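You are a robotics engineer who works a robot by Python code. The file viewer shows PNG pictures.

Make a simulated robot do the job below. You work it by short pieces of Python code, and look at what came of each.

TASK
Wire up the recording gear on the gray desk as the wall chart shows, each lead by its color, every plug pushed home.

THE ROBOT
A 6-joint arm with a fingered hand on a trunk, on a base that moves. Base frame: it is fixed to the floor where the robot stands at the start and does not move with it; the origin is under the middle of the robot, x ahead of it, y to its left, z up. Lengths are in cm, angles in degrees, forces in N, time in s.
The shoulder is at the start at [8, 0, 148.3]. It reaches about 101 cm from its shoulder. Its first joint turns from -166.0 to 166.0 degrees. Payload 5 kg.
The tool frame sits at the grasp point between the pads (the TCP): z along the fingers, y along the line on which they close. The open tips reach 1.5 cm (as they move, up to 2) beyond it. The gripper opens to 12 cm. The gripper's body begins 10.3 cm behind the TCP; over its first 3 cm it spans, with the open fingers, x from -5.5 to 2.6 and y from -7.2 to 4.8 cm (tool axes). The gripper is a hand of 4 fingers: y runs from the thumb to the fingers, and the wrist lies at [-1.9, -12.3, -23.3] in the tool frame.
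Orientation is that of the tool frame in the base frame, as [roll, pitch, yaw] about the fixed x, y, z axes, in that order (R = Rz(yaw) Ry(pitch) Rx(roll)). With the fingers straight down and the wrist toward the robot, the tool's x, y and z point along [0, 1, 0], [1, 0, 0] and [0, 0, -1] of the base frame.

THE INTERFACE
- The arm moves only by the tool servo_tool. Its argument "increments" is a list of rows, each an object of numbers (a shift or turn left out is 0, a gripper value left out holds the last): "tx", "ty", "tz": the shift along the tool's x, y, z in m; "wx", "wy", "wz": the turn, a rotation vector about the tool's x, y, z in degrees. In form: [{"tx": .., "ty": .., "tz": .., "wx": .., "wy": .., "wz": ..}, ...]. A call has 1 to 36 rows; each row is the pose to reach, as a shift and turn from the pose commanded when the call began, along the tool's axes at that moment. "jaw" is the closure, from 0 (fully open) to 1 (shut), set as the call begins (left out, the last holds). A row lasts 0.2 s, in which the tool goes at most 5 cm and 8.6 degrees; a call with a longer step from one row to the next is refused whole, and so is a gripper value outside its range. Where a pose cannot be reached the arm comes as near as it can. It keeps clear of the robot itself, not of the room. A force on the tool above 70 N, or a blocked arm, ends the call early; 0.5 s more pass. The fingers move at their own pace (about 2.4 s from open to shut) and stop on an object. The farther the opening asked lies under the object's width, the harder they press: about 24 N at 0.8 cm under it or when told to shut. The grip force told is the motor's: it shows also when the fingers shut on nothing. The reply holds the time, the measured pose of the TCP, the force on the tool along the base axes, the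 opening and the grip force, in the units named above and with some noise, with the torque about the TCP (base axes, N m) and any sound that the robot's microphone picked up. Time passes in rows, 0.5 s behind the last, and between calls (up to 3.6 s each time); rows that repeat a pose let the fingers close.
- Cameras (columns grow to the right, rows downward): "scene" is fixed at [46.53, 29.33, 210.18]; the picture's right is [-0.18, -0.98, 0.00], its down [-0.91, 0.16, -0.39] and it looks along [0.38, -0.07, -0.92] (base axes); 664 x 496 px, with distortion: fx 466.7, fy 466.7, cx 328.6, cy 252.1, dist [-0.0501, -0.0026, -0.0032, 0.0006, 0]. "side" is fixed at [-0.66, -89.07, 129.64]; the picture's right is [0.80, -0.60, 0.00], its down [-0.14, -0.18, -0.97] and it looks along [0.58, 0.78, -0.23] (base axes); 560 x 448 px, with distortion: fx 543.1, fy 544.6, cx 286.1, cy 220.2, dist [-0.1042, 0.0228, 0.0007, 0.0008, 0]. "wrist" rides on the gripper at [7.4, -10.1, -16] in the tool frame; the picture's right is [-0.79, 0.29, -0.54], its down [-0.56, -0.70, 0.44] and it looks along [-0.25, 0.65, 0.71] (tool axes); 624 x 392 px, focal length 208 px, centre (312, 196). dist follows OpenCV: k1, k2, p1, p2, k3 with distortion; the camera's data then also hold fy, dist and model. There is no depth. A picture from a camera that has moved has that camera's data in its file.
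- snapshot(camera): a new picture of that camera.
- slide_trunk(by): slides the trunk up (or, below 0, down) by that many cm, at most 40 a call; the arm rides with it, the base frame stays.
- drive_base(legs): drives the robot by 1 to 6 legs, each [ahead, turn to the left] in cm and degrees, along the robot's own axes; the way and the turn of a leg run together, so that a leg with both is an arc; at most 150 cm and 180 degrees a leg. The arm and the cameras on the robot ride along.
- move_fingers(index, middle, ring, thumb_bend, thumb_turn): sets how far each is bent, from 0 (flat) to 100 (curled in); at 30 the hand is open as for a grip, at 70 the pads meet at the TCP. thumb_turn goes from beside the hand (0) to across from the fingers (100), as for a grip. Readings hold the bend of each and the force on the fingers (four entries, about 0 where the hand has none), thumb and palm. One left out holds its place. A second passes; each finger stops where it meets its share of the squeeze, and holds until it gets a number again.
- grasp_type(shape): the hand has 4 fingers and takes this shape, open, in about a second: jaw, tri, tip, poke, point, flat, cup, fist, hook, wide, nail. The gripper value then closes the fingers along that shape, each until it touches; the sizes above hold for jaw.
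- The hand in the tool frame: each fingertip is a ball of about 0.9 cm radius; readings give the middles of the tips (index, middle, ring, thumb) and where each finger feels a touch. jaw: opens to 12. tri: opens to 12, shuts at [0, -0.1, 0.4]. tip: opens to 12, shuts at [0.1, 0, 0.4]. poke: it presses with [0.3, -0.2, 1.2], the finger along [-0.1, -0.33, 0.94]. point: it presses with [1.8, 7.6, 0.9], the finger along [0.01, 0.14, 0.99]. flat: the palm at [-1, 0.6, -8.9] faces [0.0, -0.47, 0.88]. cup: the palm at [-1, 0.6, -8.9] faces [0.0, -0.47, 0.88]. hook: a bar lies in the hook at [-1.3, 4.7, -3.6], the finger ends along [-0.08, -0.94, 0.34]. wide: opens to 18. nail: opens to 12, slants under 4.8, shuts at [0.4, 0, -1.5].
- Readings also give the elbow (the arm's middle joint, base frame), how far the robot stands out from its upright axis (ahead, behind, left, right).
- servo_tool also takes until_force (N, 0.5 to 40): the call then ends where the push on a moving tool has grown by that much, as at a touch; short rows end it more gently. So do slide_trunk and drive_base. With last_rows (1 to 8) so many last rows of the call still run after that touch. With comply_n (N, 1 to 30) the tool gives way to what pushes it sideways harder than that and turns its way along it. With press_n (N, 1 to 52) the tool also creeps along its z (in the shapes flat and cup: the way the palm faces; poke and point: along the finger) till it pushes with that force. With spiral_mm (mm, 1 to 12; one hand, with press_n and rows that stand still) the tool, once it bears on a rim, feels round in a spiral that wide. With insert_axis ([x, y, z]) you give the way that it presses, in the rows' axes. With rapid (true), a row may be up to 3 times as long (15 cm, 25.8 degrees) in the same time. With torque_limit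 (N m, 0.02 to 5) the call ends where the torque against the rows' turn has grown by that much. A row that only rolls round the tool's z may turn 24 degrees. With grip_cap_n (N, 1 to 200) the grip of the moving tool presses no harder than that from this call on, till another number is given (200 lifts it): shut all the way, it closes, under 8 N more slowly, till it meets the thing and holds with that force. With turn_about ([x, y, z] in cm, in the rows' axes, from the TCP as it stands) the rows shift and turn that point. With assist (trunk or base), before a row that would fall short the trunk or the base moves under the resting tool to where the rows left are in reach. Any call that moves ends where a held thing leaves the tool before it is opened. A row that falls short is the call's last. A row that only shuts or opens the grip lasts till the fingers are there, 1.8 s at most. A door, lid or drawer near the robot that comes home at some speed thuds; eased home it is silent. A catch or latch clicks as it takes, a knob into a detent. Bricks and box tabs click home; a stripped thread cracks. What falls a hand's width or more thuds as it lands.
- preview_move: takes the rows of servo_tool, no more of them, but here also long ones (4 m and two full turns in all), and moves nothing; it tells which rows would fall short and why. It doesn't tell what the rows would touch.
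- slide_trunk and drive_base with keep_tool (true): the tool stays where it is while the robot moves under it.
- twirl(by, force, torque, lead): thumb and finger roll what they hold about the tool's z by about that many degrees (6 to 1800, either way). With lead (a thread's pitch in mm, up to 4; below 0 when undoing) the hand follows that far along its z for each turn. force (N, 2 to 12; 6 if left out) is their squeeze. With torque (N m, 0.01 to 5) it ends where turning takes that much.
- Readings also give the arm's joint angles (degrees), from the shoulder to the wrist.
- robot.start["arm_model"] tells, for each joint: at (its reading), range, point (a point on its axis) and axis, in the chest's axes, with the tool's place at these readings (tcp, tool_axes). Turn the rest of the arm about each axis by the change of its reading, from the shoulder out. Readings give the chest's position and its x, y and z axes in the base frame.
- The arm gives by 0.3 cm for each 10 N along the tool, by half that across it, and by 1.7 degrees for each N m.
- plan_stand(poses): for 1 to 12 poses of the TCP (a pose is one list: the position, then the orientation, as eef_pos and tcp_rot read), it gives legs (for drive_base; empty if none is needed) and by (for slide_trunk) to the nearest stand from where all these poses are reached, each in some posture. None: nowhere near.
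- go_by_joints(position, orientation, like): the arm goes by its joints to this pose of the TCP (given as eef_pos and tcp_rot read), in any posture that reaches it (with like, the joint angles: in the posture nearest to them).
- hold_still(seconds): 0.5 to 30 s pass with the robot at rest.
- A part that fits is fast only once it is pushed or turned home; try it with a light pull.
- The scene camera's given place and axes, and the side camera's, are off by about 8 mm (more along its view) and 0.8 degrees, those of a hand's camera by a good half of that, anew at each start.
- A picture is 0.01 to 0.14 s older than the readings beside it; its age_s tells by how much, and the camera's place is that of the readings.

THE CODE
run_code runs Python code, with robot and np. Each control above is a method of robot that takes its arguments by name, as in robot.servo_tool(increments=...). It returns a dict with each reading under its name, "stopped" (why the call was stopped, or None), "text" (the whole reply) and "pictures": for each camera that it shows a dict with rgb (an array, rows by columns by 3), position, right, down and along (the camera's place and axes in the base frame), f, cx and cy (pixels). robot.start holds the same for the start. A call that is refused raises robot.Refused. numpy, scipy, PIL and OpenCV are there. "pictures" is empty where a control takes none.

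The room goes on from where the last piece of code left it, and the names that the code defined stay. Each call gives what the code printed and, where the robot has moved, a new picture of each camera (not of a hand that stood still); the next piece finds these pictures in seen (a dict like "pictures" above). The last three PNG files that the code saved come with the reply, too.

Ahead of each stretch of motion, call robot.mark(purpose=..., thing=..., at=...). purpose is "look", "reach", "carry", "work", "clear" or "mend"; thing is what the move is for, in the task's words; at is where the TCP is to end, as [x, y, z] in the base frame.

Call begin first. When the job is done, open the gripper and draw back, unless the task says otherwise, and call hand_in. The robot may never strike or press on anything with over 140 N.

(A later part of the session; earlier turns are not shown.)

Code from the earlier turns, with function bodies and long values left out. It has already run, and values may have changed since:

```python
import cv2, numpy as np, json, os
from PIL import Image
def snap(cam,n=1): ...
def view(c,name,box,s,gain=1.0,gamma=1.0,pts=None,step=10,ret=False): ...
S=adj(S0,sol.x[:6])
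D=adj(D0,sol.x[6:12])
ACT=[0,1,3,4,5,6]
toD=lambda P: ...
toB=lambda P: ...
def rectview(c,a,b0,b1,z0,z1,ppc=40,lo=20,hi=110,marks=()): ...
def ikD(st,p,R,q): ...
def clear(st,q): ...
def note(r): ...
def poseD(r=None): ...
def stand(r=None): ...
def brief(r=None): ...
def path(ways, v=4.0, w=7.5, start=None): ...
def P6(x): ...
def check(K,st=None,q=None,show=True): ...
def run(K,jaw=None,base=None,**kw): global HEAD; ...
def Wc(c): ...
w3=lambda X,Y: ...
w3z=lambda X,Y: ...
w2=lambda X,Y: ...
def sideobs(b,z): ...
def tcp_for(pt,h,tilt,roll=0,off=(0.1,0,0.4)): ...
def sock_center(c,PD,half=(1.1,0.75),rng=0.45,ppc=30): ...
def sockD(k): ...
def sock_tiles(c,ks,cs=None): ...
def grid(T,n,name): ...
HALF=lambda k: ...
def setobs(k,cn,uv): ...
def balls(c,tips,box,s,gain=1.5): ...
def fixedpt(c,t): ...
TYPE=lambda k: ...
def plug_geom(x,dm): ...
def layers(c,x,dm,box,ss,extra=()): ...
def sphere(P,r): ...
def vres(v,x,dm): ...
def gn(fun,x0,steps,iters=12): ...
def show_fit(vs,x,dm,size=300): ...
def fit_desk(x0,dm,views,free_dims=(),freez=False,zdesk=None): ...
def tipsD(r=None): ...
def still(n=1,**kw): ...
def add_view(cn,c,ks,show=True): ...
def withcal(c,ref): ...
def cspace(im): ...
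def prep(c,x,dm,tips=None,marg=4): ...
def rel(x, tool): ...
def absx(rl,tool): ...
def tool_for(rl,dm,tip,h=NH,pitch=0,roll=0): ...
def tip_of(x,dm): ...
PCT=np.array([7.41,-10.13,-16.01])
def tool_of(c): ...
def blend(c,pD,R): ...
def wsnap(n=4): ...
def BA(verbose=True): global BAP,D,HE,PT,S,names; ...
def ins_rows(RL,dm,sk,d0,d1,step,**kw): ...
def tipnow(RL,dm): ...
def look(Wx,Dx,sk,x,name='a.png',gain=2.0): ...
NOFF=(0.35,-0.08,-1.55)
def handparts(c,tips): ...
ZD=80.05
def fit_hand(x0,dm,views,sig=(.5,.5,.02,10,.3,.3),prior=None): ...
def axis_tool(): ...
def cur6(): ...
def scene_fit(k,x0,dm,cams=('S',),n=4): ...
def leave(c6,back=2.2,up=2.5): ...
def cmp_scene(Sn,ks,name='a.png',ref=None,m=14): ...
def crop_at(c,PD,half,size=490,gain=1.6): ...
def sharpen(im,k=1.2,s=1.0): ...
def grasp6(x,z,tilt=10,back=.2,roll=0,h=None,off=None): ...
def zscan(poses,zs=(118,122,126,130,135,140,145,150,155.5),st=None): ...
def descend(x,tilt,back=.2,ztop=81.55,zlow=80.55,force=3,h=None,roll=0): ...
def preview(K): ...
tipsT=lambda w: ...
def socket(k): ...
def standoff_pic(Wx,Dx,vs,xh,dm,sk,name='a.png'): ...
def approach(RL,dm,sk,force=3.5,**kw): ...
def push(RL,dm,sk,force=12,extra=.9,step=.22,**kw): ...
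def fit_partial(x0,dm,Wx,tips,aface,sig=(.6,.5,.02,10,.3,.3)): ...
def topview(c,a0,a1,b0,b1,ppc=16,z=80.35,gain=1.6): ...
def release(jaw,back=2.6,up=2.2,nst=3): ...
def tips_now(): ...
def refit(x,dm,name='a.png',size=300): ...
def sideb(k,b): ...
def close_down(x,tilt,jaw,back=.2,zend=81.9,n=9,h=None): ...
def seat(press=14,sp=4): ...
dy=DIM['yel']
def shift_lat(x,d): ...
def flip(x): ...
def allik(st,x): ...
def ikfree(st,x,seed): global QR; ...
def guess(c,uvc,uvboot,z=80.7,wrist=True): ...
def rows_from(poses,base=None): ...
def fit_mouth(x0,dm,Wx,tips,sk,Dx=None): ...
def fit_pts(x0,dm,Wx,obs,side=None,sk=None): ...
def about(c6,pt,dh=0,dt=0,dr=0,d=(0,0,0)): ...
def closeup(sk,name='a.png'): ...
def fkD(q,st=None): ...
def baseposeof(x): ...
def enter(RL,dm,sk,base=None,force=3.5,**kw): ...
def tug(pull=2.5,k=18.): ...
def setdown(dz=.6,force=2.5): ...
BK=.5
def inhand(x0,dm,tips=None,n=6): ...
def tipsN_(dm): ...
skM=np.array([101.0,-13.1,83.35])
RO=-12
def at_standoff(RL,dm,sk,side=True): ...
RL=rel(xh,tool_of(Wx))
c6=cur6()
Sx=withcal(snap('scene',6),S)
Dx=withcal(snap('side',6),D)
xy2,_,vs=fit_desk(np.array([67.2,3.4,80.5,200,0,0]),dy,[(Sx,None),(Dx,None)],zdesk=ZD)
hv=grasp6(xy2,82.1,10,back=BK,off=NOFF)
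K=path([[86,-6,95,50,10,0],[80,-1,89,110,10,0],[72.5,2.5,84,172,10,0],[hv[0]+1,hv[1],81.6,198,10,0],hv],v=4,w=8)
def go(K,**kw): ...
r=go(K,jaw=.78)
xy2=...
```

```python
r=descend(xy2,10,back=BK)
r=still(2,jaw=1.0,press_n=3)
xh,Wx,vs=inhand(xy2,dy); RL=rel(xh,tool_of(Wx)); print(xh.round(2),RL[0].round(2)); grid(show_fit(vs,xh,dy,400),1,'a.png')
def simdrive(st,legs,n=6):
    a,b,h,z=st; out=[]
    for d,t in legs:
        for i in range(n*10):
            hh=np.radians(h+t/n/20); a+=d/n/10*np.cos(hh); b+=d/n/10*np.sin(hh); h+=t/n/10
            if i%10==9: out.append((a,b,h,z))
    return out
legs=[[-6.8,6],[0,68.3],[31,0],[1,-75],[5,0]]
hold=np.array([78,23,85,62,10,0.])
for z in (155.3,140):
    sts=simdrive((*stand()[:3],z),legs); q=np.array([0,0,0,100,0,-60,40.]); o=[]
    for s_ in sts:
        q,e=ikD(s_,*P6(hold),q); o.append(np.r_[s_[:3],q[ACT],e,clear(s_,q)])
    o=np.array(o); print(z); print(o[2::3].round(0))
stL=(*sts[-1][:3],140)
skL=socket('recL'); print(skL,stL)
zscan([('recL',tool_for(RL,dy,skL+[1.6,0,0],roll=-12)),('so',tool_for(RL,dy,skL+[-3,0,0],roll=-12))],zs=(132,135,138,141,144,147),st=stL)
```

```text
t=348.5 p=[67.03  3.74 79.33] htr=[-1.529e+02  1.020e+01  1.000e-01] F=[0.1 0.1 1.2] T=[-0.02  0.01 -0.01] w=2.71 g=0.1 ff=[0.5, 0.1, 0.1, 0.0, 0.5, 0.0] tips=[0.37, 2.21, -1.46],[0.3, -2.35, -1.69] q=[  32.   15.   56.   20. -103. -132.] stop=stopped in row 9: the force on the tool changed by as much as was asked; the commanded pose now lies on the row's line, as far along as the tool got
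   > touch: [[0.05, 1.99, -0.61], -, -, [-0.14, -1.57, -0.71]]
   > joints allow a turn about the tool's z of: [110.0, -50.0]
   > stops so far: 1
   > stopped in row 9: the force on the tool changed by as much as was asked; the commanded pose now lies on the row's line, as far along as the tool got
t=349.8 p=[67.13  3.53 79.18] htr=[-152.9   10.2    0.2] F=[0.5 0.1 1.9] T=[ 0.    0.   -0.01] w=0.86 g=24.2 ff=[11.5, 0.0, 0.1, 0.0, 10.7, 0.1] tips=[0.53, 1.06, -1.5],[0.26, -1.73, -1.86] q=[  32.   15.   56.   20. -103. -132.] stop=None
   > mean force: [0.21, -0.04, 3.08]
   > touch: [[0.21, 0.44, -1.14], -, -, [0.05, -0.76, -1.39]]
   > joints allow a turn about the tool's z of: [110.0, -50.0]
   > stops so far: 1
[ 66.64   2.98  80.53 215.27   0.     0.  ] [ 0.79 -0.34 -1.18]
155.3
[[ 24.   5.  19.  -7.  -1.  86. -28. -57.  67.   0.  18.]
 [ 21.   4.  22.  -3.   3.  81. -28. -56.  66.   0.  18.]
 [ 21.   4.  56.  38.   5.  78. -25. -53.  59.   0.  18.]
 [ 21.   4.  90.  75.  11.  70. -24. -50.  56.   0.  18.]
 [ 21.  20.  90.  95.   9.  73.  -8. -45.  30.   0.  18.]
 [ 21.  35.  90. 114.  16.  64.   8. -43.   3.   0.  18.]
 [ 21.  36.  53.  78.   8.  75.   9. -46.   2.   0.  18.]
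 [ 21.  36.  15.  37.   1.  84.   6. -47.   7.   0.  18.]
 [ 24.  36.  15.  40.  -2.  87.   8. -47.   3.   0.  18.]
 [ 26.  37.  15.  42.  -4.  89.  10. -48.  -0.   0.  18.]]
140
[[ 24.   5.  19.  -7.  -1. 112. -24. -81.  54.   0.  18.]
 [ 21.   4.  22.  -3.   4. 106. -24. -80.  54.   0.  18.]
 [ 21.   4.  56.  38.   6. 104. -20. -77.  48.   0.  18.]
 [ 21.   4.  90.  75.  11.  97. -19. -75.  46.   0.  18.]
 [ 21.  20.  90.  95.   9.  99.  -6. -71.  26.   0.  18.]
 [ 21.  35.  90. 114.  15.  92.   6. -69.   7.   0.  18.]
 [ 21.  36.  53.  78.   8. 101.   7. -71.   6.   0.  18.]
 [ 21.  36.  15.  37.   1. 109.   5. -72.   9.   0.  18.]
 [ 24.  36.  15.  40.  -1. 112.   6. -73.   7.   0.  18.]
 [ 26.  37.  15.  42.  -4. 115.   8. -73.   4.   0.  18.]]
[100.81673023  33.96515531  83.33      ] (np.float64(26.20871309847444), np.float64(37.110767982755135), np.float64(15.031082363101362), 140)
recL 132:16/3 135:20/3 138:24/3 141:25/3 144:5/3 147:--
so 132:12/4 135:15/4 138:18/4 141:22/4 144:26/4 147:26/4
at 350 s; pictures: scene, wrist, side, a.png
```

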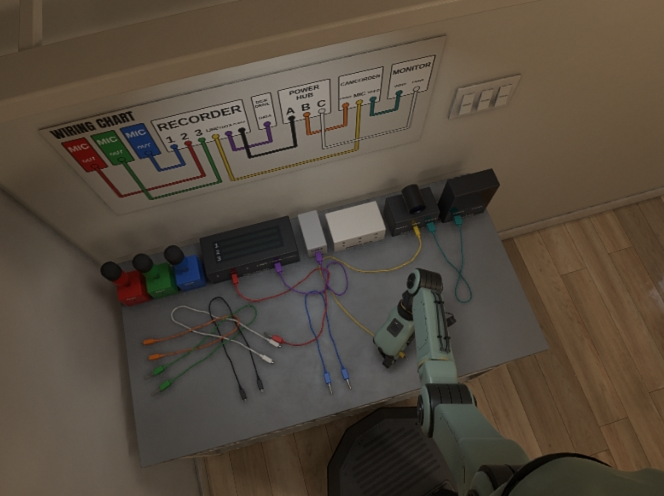

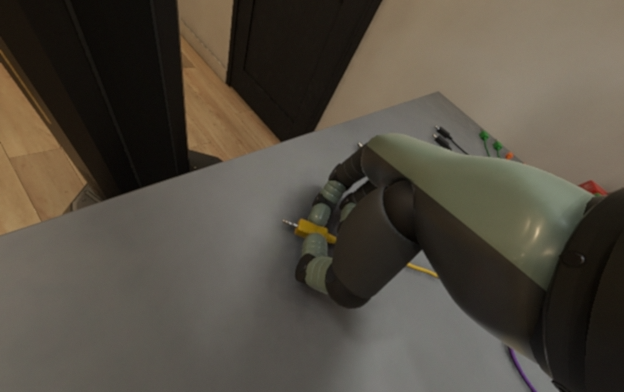

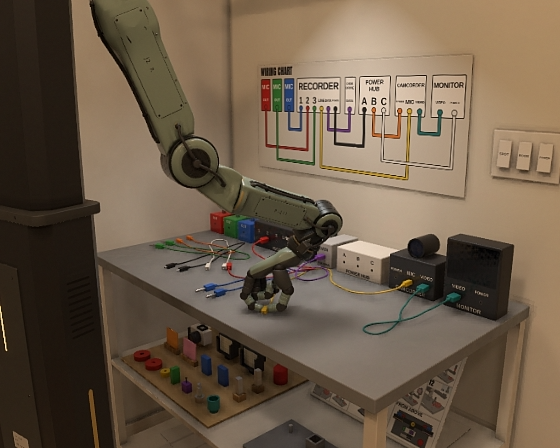

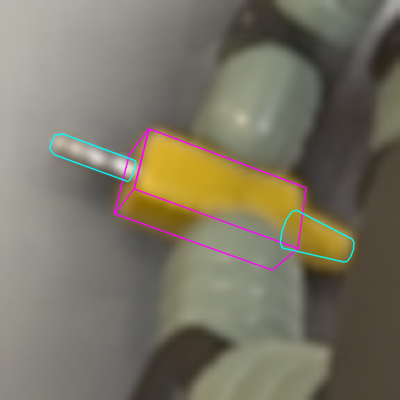

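```python
c6=cur6(); hold=np.array([79,24,84.5,62,10,0.])
K=path([c6+[.1,.2,1.8,0,0,0],[69.5,9,83.6,170,10,0],[74.5,17.5,84.5,122,10,0],hold],v=3.2,w=8)
robot.mark(purpose='carry',thing='yellow plug to recorder LINE',at=toB(tool_for(RL,dy,skL+[-3,0,0],roll=-12)[:3]).round(1).tolist())
r=go(K)
if r and not r['stopped']:
    r=note(robot.drive_base(legs=[[-6.8,6],[0,69.3]],keep_tool=True)); brief(r); print(np.round(stand(),1))
```

```text
rows 20 maxerr 0.0 margins [130.  57.  54. 126.   8.  42.] clear 13.4 qend [-12.  -4.  88. -30. -58.  69.]
t=355.0 p=[78.92 24.09 84.61] htr=[62.2 10.1  0.1] F=[ 0.7 -0.5 -0.1] T=[ 0.03 -0.    0.  ] w=0.5 g=10.7 ff=[17.7, 0.0, 0.0, 0.0, 18.5, 0.0] tips=[0.61, 1.02, -1.56],[0.48, -1.62, -1.77] q=[-12.  -4.  89. -30. -58.  69.] stop=None
   > touch: [[0.4, 0.31, -1.4], -, -, [0.3, -0.84, -1.33]]
   > joints allow a turn about the tool's z of: [120.0, -210.0]
   > stops so far: 1
t=366.8 p=[79.42 22.65 84.7 ] htr=[60.6 10.2  0. ] F=[ 0.9  0.7 -1.1] T=[ 0.05 -0.01 -0.01] w=0.67 g=10.7 ff=[9.3, 0.0, 0.0, 0.0, 9.4, 0.0] tips=[0.61, 1.02, -1.56],[0.48, -1.62, -1.77] q=[ 76.  14.  67. -24. -49.  58.] stop=None
   > touch: [[0.37, 0.38, -1.39], -, -, [0.29, -0.8, -1.5]]
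   > stops so far: 1
[ 20.8   4.   89.7 155.3]
at 367 s; pictures: scene, wrist, side
```

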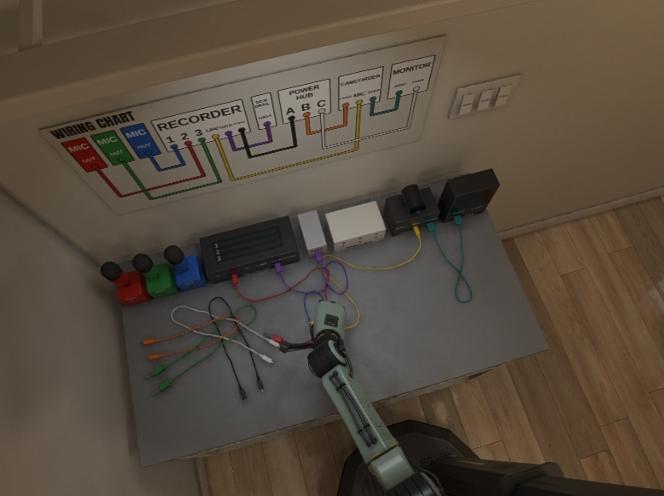

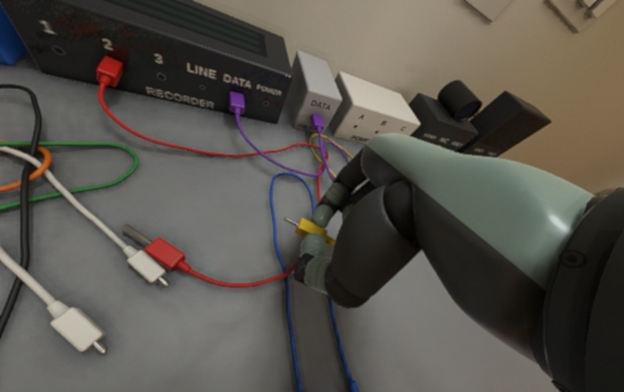

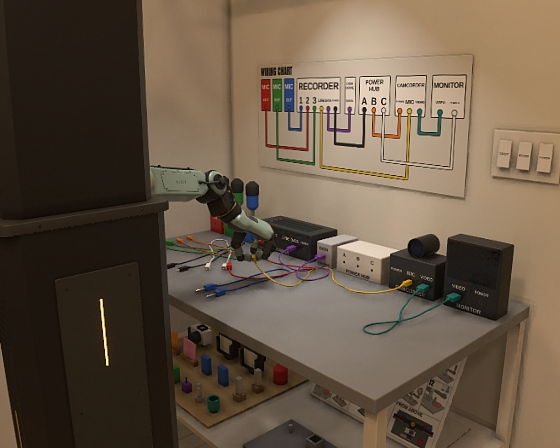

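```python
r=note(robot.drive_base(legs=[[31.5,0.6],[1,-75],[5.0,0]],keep_tool=True)); brief(r); print(np.round(stand(),1))
Wx=wsnap(8); cc=Wc(Wx)
im=rectview(cc,100.8,50,22,80,88,ppc=45,lo=20,hi=110,marks=[(socket(k)[1],83.33) for k in ('rec1','rec3','recL','recP')]); Image.fromarray(im).save('a.png'); print(toD(cc['position']).round(1))
```

```text
t=385.6 p=[79.22 22.63 84.64] htr=[60.9 10.2 -0.1] F=[-0.   0.6 -0.4] T=[ 0.01 -0.01 -0.02] w=0.59 g=10.3 ff=[8.9, 0.1, 0.1, 0.1, 9.0, 0.0] tips=[0.61, 1.02, -1.56],[0.25, -1.62, -1.64] q=[ 44.  -2.  86.  10. -47.   0.] stop=None
   > touch: [[0.53, 0.43, -1.47], -, -, [0.27, -0.81, -1.6]]
   > stops so far: 1
[ 25.9  38.2  16.1 155.2]
[ 72.1  31.3 101.7]
at 386 s; pictures: scene, wrist, side, a.png
```

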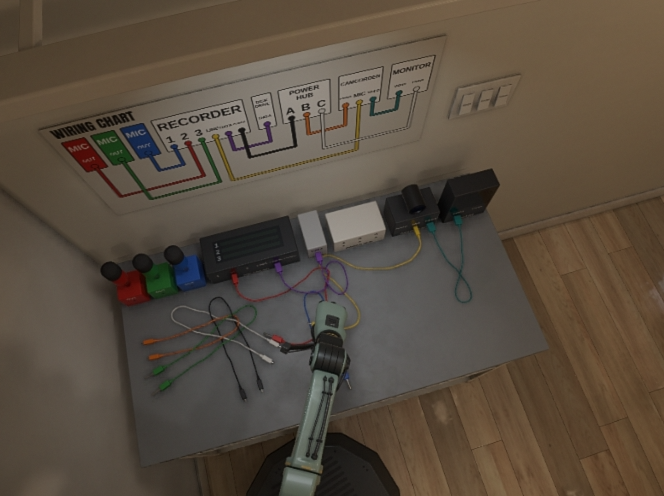

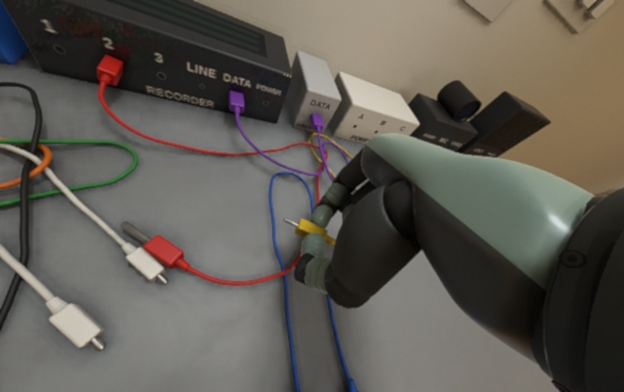

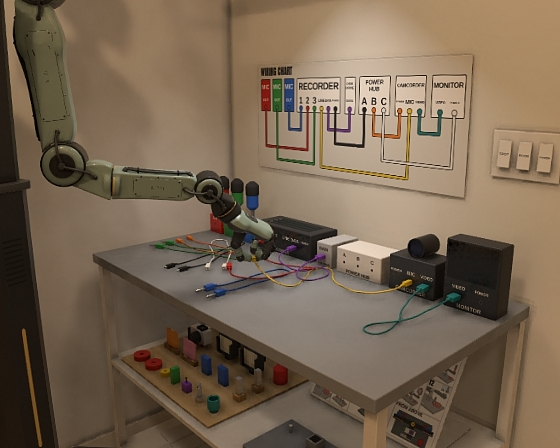

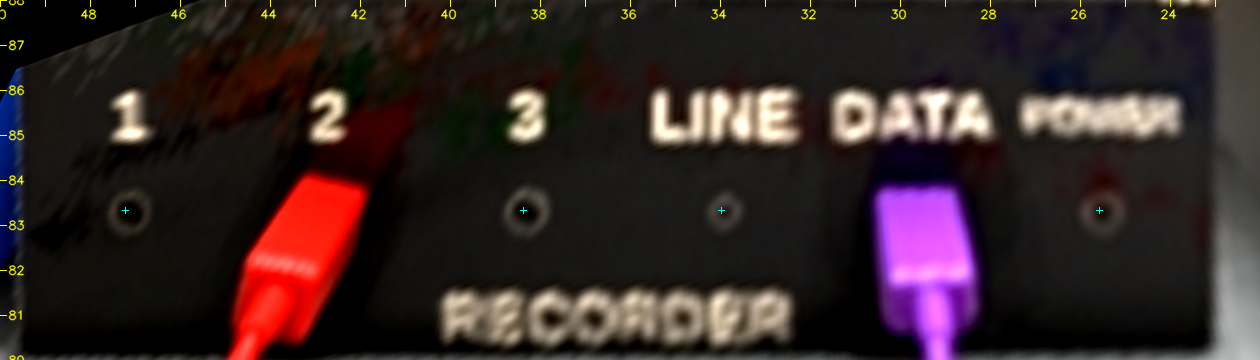

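```python
skL=np.array([100.82,33.92,83.34])
r=note(robot.slide_trunk(by=138-stand()[3],keep_tool=True)); print(np.round(stand(),1))
xh,Wx,vs=inhand(absx(RL,poseD()),dy); RL=rel(xh,tool_of(Wx)); print(RL[0].round(2),(xh[3]-cur6()[3]).round(1))
so=tool_for(RL,dy,skL+[-3,0,0],roll=RO); print(so.round(1))
K=path([[87.5,31,83.8,25,10,-6],so],v=2.8,w=7.5)
r=go(K)
xh,Wx=at_standoff(RL,dy,skL)
```

```text
[ 26.   38.1  16.1 138.2]
[ 0.81 -0.44 -1.2 ] 2.0
[ 94.5  33.2  82.1  -1.7  10.8 -11.7]
rows 10 maxerr 0.0 margins [123.  65.  33. 114.  23.  70.] clear 4.3 qend [  6.  27.  67. -50. -92. 102.]
t=391.1 p=[94.66 33.23 82.18] htr=[ -1.7  10.7 -11.8] F=[-0.7 -0.  -0.3] T=[ 0.01 -0.02  0.03] w=0.55 g=10.8 ff=[17.0, 0.0, 0.1, 0.1, 17.1, 0.0] tips=[0.65, 0.99, -1.56],[0.31, -1.54, -1.59] q=[  6.  27.  66. -50. -92. 102.] stop=None
   > touch: [[0.28, 0.45, -1.16], -, -, [0.24, -0.8, -1.16]]
   > joints allow a turn about the tool's z of: [70.0, -240.0]
   > stops so far: 1
plug [ 9.517e+01  3.387e+01  8.339e+01  9.600e-01 -6.000e-02 -1.191e+01] tip-sk [-2.89 -0.    0.05] rel [ 0.77 -0.44 -1.2 ]
free pitch [ 95.2   33.86  83.39   4.22   3.27 -11.92] tip-sk [-2.87  0.14  0.21] 1093 1084
at 391 s; pictures: scene, wrist, side, a.png
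```

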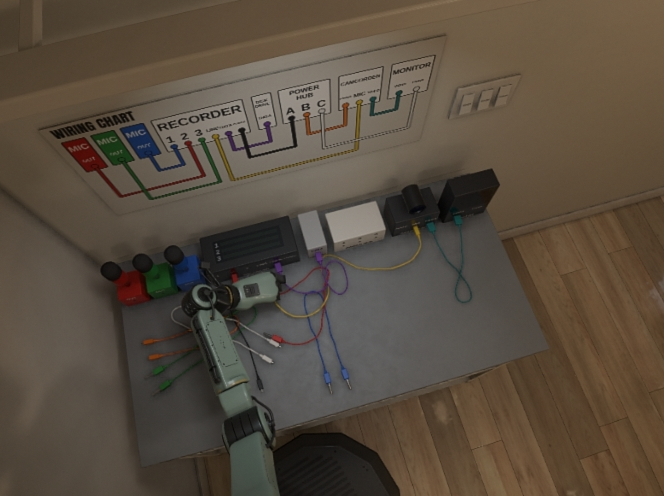

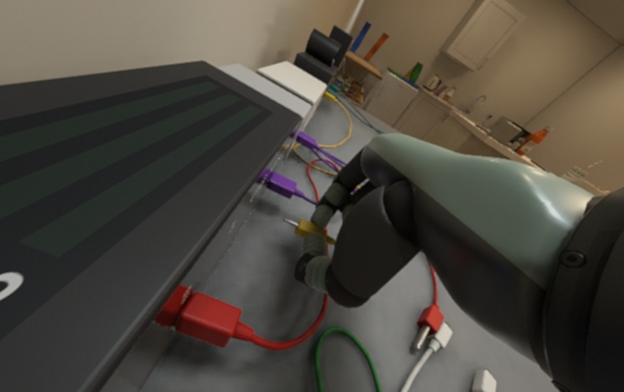

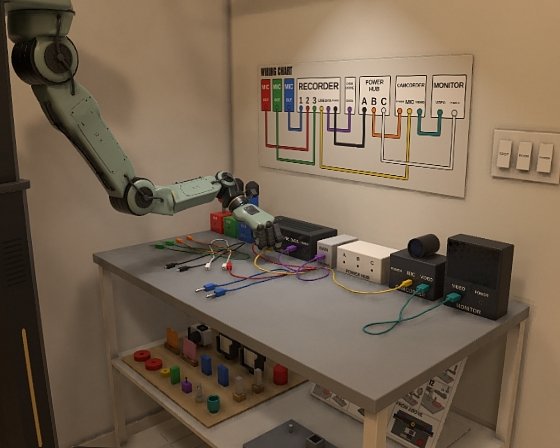

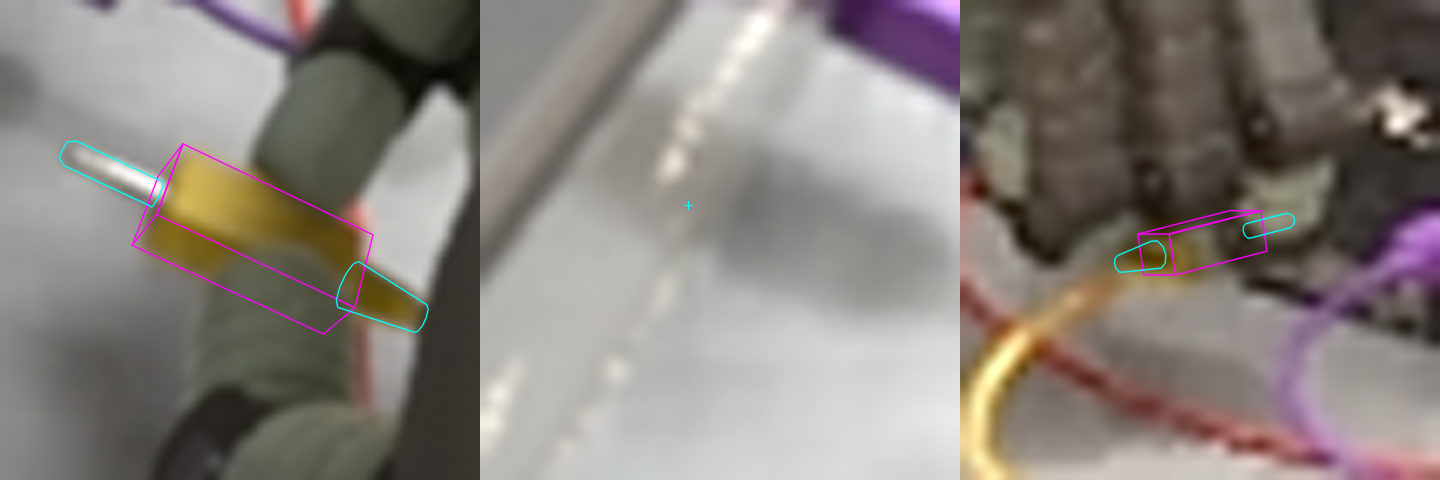

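```python
def with_relz(xh,dm,Wx,rz):
    T_=tool_of(Wx); p,R=rel(xh,T_); cam=np.array(PCT); p=cam+(p-cam)*(rz-cam[2])/(p[2]-cam[2]); return (p,R)
RL=with_relz(xh,dy,Wx,-1.09); print(RL[0].round(2))
robot.mark(purpose='work',thing='yellow plug into recorder LINE',at=toB(tool_for(RL,dy,skL+[1.35,0,0],roll=RO)[:3]).round(1).tolist())
r=enter(RL,dy,skL,tool_of(Wx),roll=RO)
Wx=closeup(skL)
```

```text
[ 0.72 -0.36 -1.09]
rows 17 maxerr 0.0 margins [157.  88.  49. 114.  23.  66.] clear 3.0 qend [  7.  36.  51. -50. -88. 106.]
t=394.3 p=[97.67 33.33 82.04] htr=[ -2.5  10.8 -11.5] F=[-0.2 -0.5 -0.2] T=[-0.02  0.02  0.01] w=0.59 g=15.5 ff=[13.4, 0.0, 0.0, 0.0, 13.1, 0.1] tips=[0.44, 1.01, -1.52],[0.31, -1.54, -1.59] q=[  6.  33.  56. -50. -90. 105.] stop=stopped in row 13: the force on the tool changed by as much as was asked; the commanded pose now lies on the row's line, as far along as the tool got
   > touch: [[0.3, 0.41, -1.23], -, -, [0.2, -0.85, -1.26]]
   > joints allow a turn about the tool's z of: [30.0, -210.0]
   > stops so far: 1
   > stopped in row 13: the force on the tool changed by as much as was asked; the commanded pose now lies on the row's line, as far along as the tool got
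tip-sk [ 0.14 -0.02 -0.19]
at 394 s; pictures: scene, wrist, side, a.png
```

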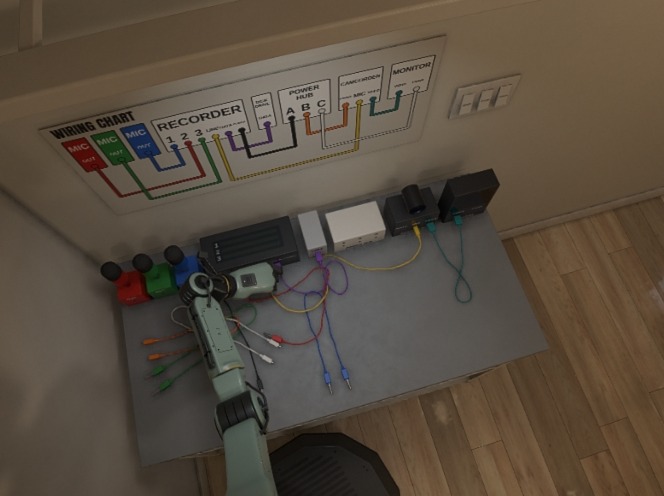

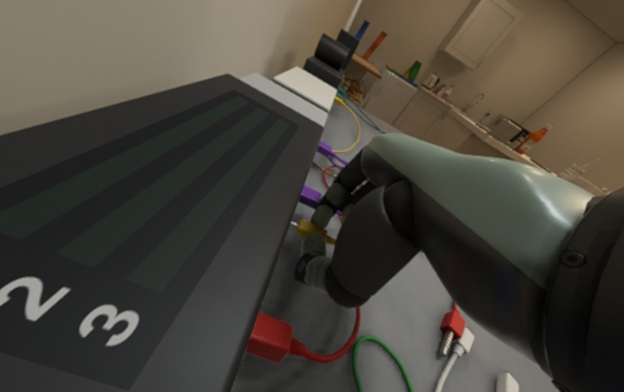

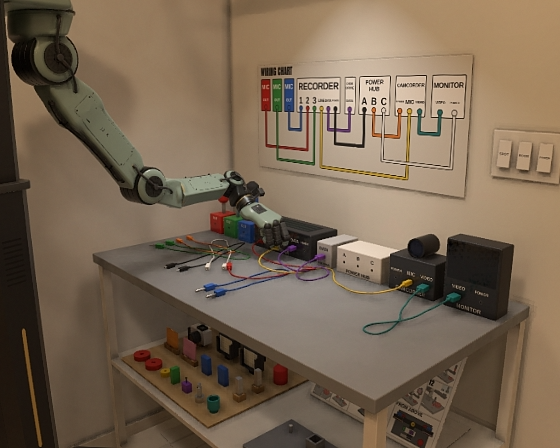

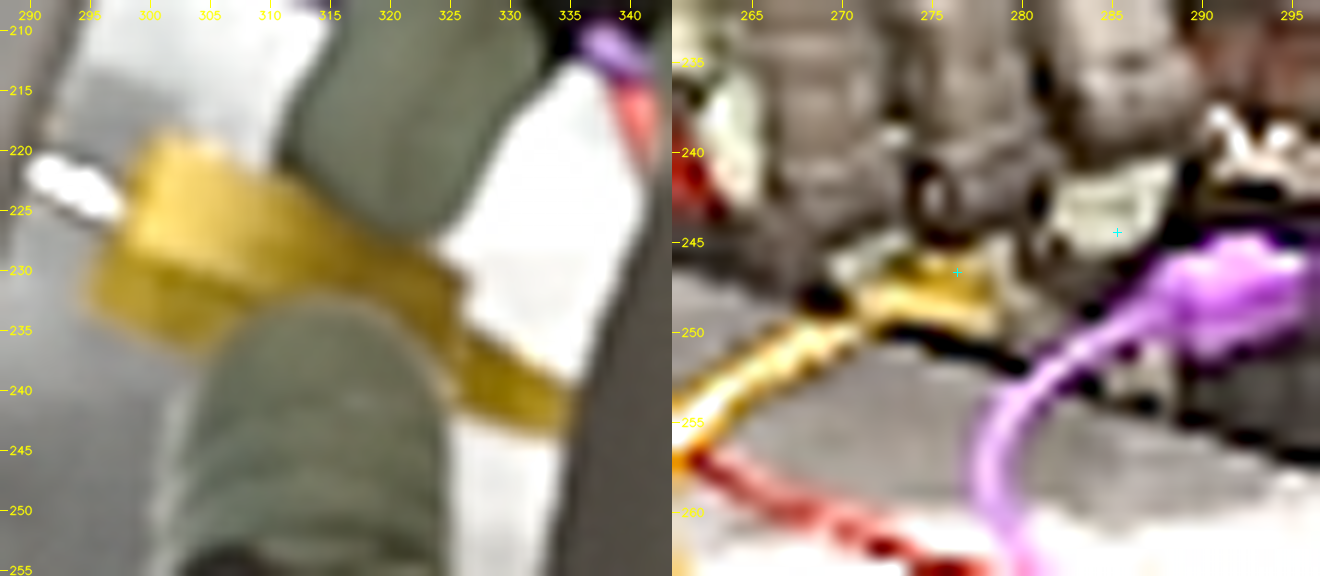

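```python
def peck(db,dz,depth=.9,force=3.5):
    c6=cur6(); s=np.array([0,db,dz,0,0,0])
    K=np.array([c6+s*f+[d,0,0,0,0,0] for f,d in ((.3,-.2),(1,-.25),(1,-.1))]+[c6+s+[d,0,0,0,0,0] for d in np.arange(.05,depth+.2,.15)])
    return run(K,until_force=force)
r=peck(0,.17); print('tip-sk',(tipnow(RL,dy)-skL).round(2))
Wx=closeup(skL)
```

```text
t=396.6 p=[98.08 33.42 82.4 ] htr=[ -2.4  10.8 -11.5] F=[-0.5  0.6  0.2] T=[-0.02 -0.03  0.  ] w=0.57 g=19.6 ff=[15.9, 0.1, 0.1, 0.0, 15.5, 0.0] tips=[0.44, 1.01, -1.52],[0.31, -1.54, -1.59] q=[  6.  34.  56. -50. -90. 105.] stop=stopped in row 9: the force on the tool changed by as much as was asked; the commanded pose now lies on the row's line, as far along as the tool got
   > touch: [[0.23, 0.45, -1.21], -, -, [0.09, -0.87, -1.34]]
   > joints allow a turn about the tool's z of: [30.0, -210.0]
   > stops so far: 1
   > stopped in row 9: the force on the tool changed by as much as was asked; the commanded pose now lies on the row's line, as far along as the tool got
tip-sk [0.55 0.07 0.17]
at 397 s; pictures: scene, wrist, side, a.png
```

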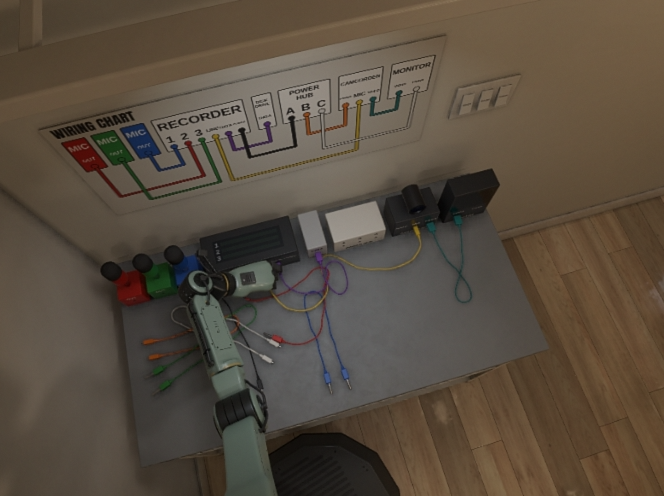

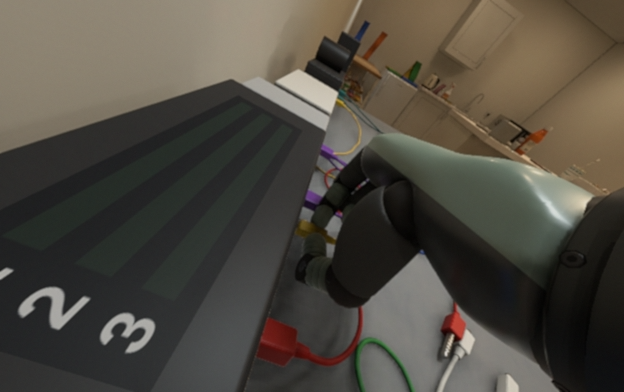

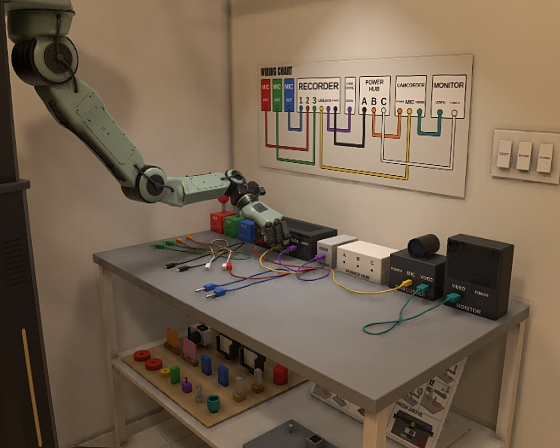

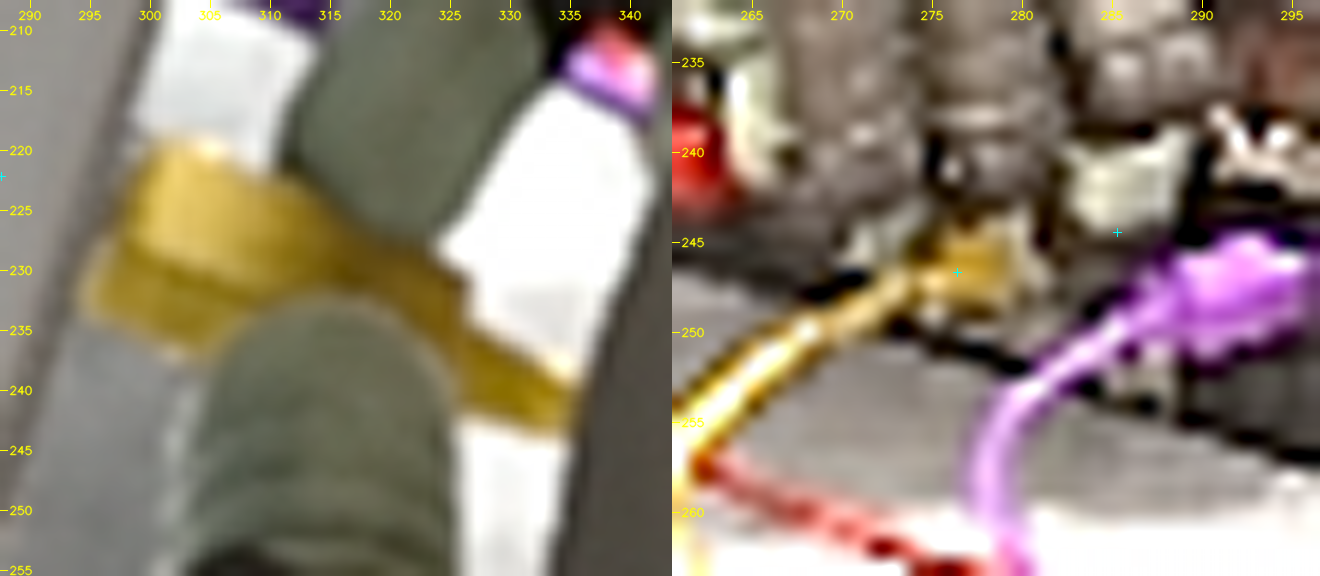

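```python
r=still(8,press_n=16,insert_axis=axis_tool()); print('tip-sk',(tipnow(RL,dy)-skL).round(2))
Wx=closeup(skL)
```

```text
t=398.3 p=[99.05 33.31 82.37] htr=[ -2.6  10.8 -11.8] F=[-14.3   1.    1.1] T=[-0.06 -0.21  0.01] w=0.53 g=24.2 ff=[21.9, 0.0, 0.0, 0.0, 21.9, 0.1] tips=[0.68, 0.94, -1.53],[0.05, -1.52, -1.66] q=[  7.  36.  51. -50. -89. 107.] stop=None
   > mean force: [-8.56, -0.15, 1.45]
   > touch: [[0.39, 0.39, -1.08], -, -, [0.01, -0.79, -1.38]]
   > joints allow a turn about the tool's z of: [20.0, -200.0]
   > stops so far: 1
tip-sk [ 1.52 -0.04  0.14]
at 398 s; pictures: scene, wrist, side, a.png
```

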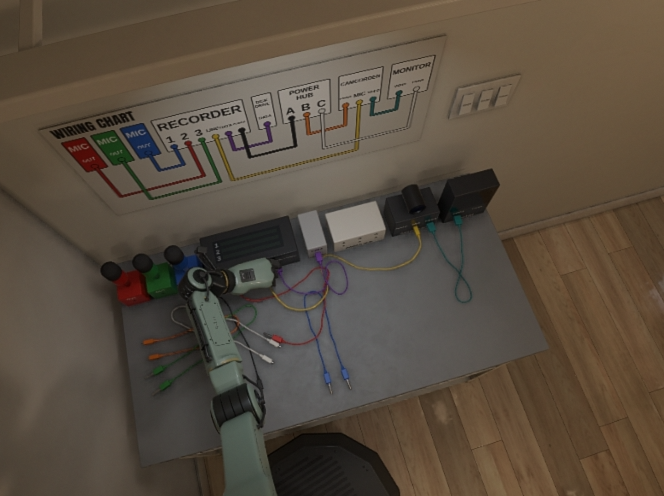

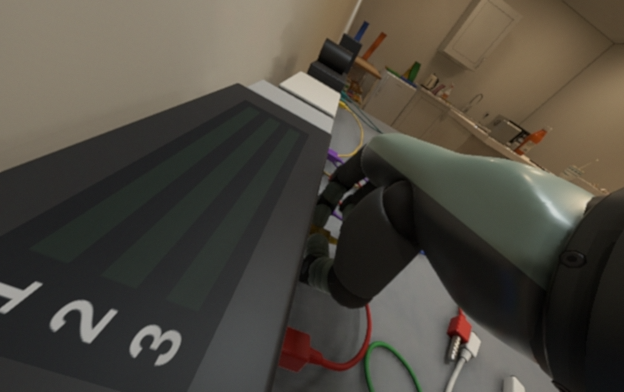

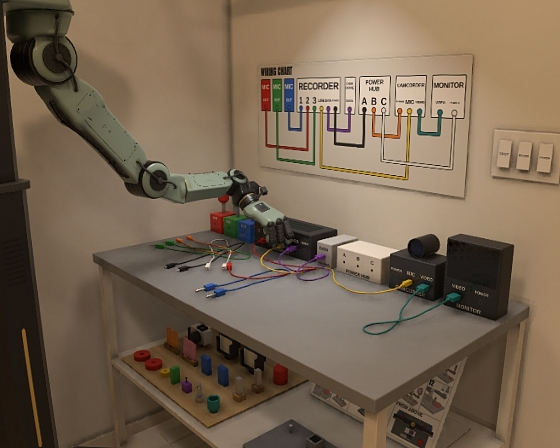

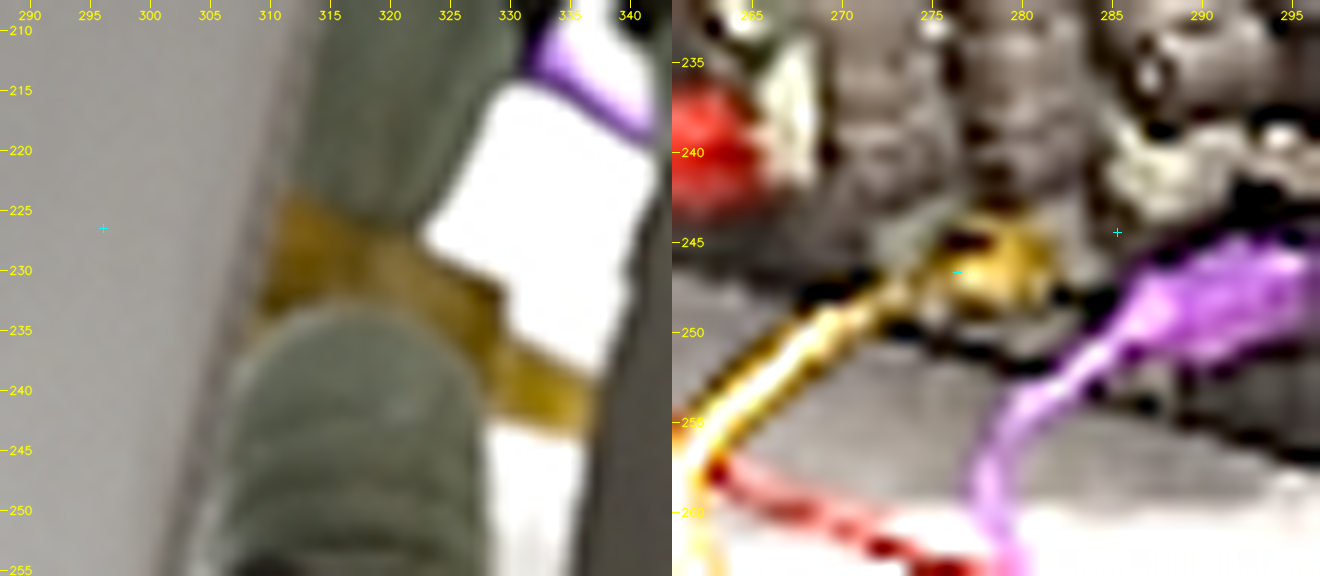

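```python
c6=cur6()
K=np.array([c6+[0,db,dz,dh,0,0] for db,dz,dh in ((.05,.08,.8),(.08,0,1.2),(0,-.06,0),(0,0,0))])
r=run(K,press_n=19,insert_axis=axis_tool()); print('tip-sk',(tipnow(RL,dy)-skL).round(2))
Wx=closeup(skL)
```

```text
t=399.4 p=[99.29 33.42 82.38] htr=[ -2.7  10.9 -12.1] F=[-10.8   2.9   1.5] T=[-0.07 -0.2   0.03] w=0.55 g=23.7 ff=[21.9, 0.1, 0.0, 0.1, 22.2, 0.1] tips=[0.68, 0.94, -1.53],[0.04, -1.49, -1.79] q=[  7.  36.  50. -50. -88. 107.] stop=None
   > touch: [[0.45, 0.47, -1.21], -, -, [0.03, -0.77, -1.36]]
   > joints allow a turn about the tool's z of: [20.0, -200.0]
   > heard: snap
   > stops so far: 1
tip-sk [1.76 0.07 0.15]
at 399 s; pictures: scene, wrist, side, a.png
```

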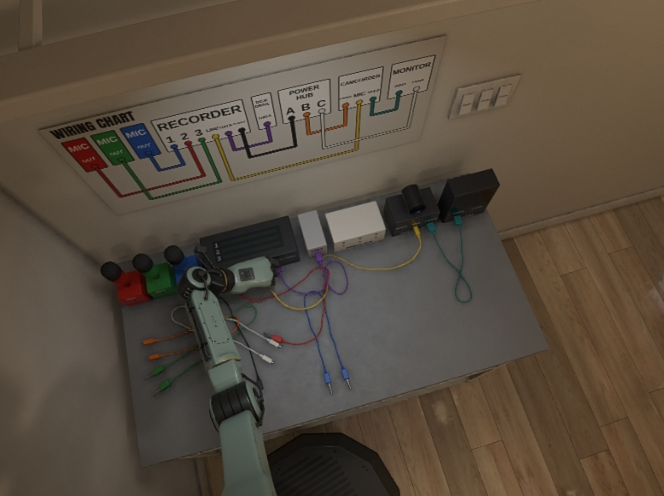

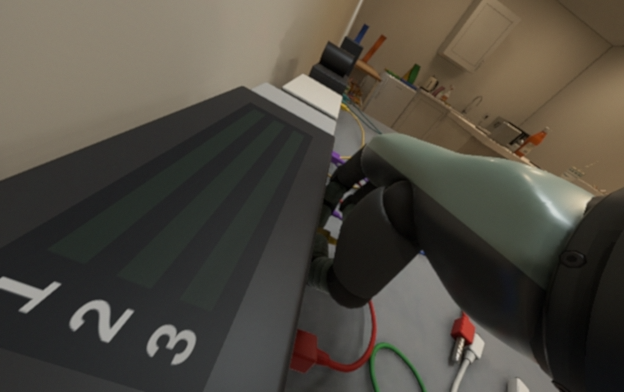

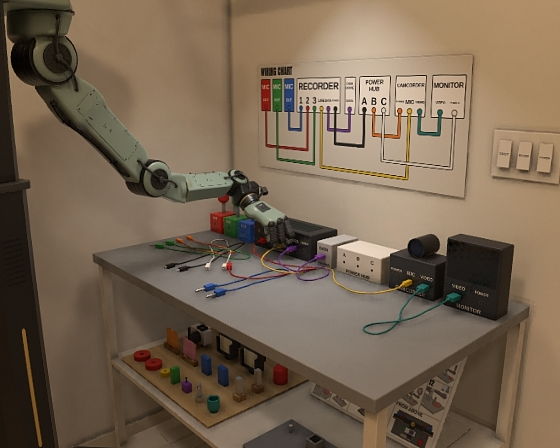

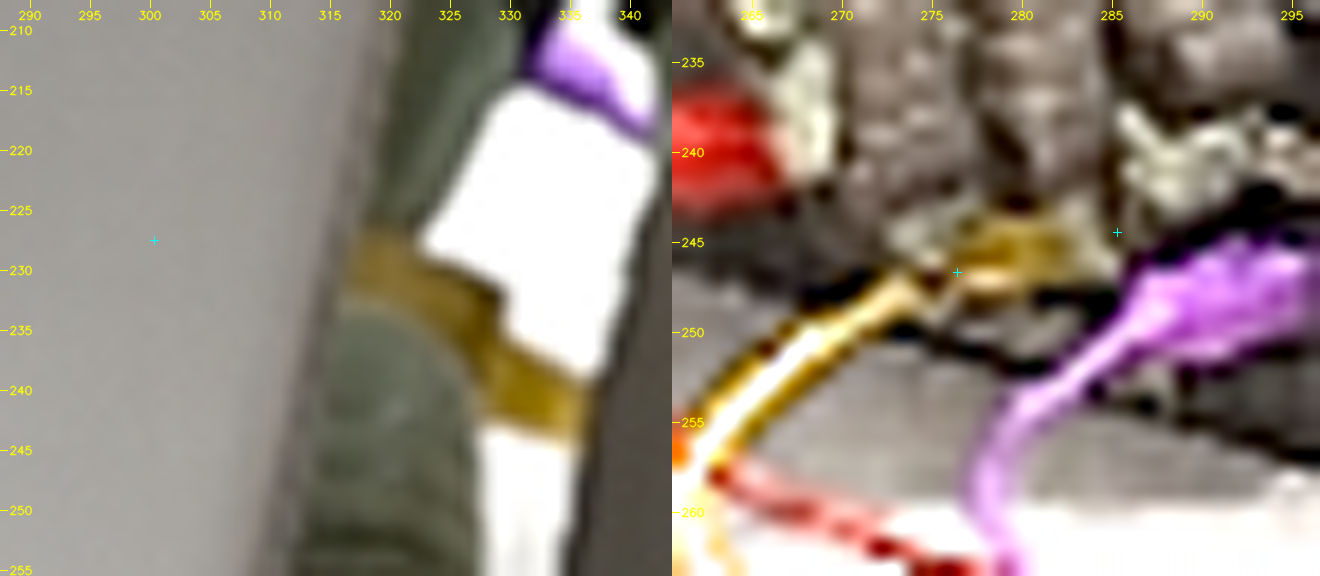

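```python
r=tug(3.0,15.)
robot.mark(purpose='clear',thing='yellow plug at recorder LINE',at=toB([84,33,88]).round(1).tolist())
c6=cur6()
K=np.vstack([[c6]*2,path([c6+[-.7,.15,1.0,0,0,0],c6+[-4,.3,3.8,4,0,3],[85,33,88,35,12,0]],v=2.6,w=7)]); check(K)
r=run(K,jaw=.83)
Sx=withcal(snap('scene',6),S); Image.fromarray(topview(Sx,55,105,-20,80,ppc=13)).save('a.png')
Wx=wsnap(8); view(Wx,'b.png',(0,0,420,392),2.6,1.6,.8,step=20)
```

```text
t=400.4 p=[99.21 33.36 82.43] htr=[ -2.2  10.8 -12. ] F=[ 1.8  1.7 -2. ] T=[-0.04  0.04  0.07] w=0.57 g=24.3 ff=[19.4, 0.0, 0.0, 0.0, 22.0, 0.0] tips=[0.68, 0.94, -1.53],[0.37, -1.45, -1.68] q=[  7.  35.  52. -50. -89. 106.] stop=None
   > touch: [[0.5, 0.19, -1.34], -, -, [0.3, -0.87, -1.47]]
   > joints allow a turn about the tool's z of: [30.0, -200.0]
   > stops so far: 1
rows 11 maxerr 0.0 margins [146.  70.  33. 114.  20.  66.] clear 2.7 qend [ 18.   4. 114. -23. -86.  52.]
t=403.9 p=[84.76 33.11 87.89] htr=[35.  12.   0.1] F=[ 0.2  0.3 -0.8] T=[ 0.01 -0.03 -0.04] w=2.21 g=0.1 ff=[0.0, 0.1, 0.0, 0.0, 0.0, 0.0] tips=[0.46, 1.96, -1.42],[0.29, -1.94, -1.62] q=[ 18.   4. 114. -23. -86.  52.] stop=None
   > joints allow a turn about the tool's z of: [50.0, -150.0]
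   > stops so far: 1
at 404 s; pictures: scene, wrist, side, a.png, b.png
```

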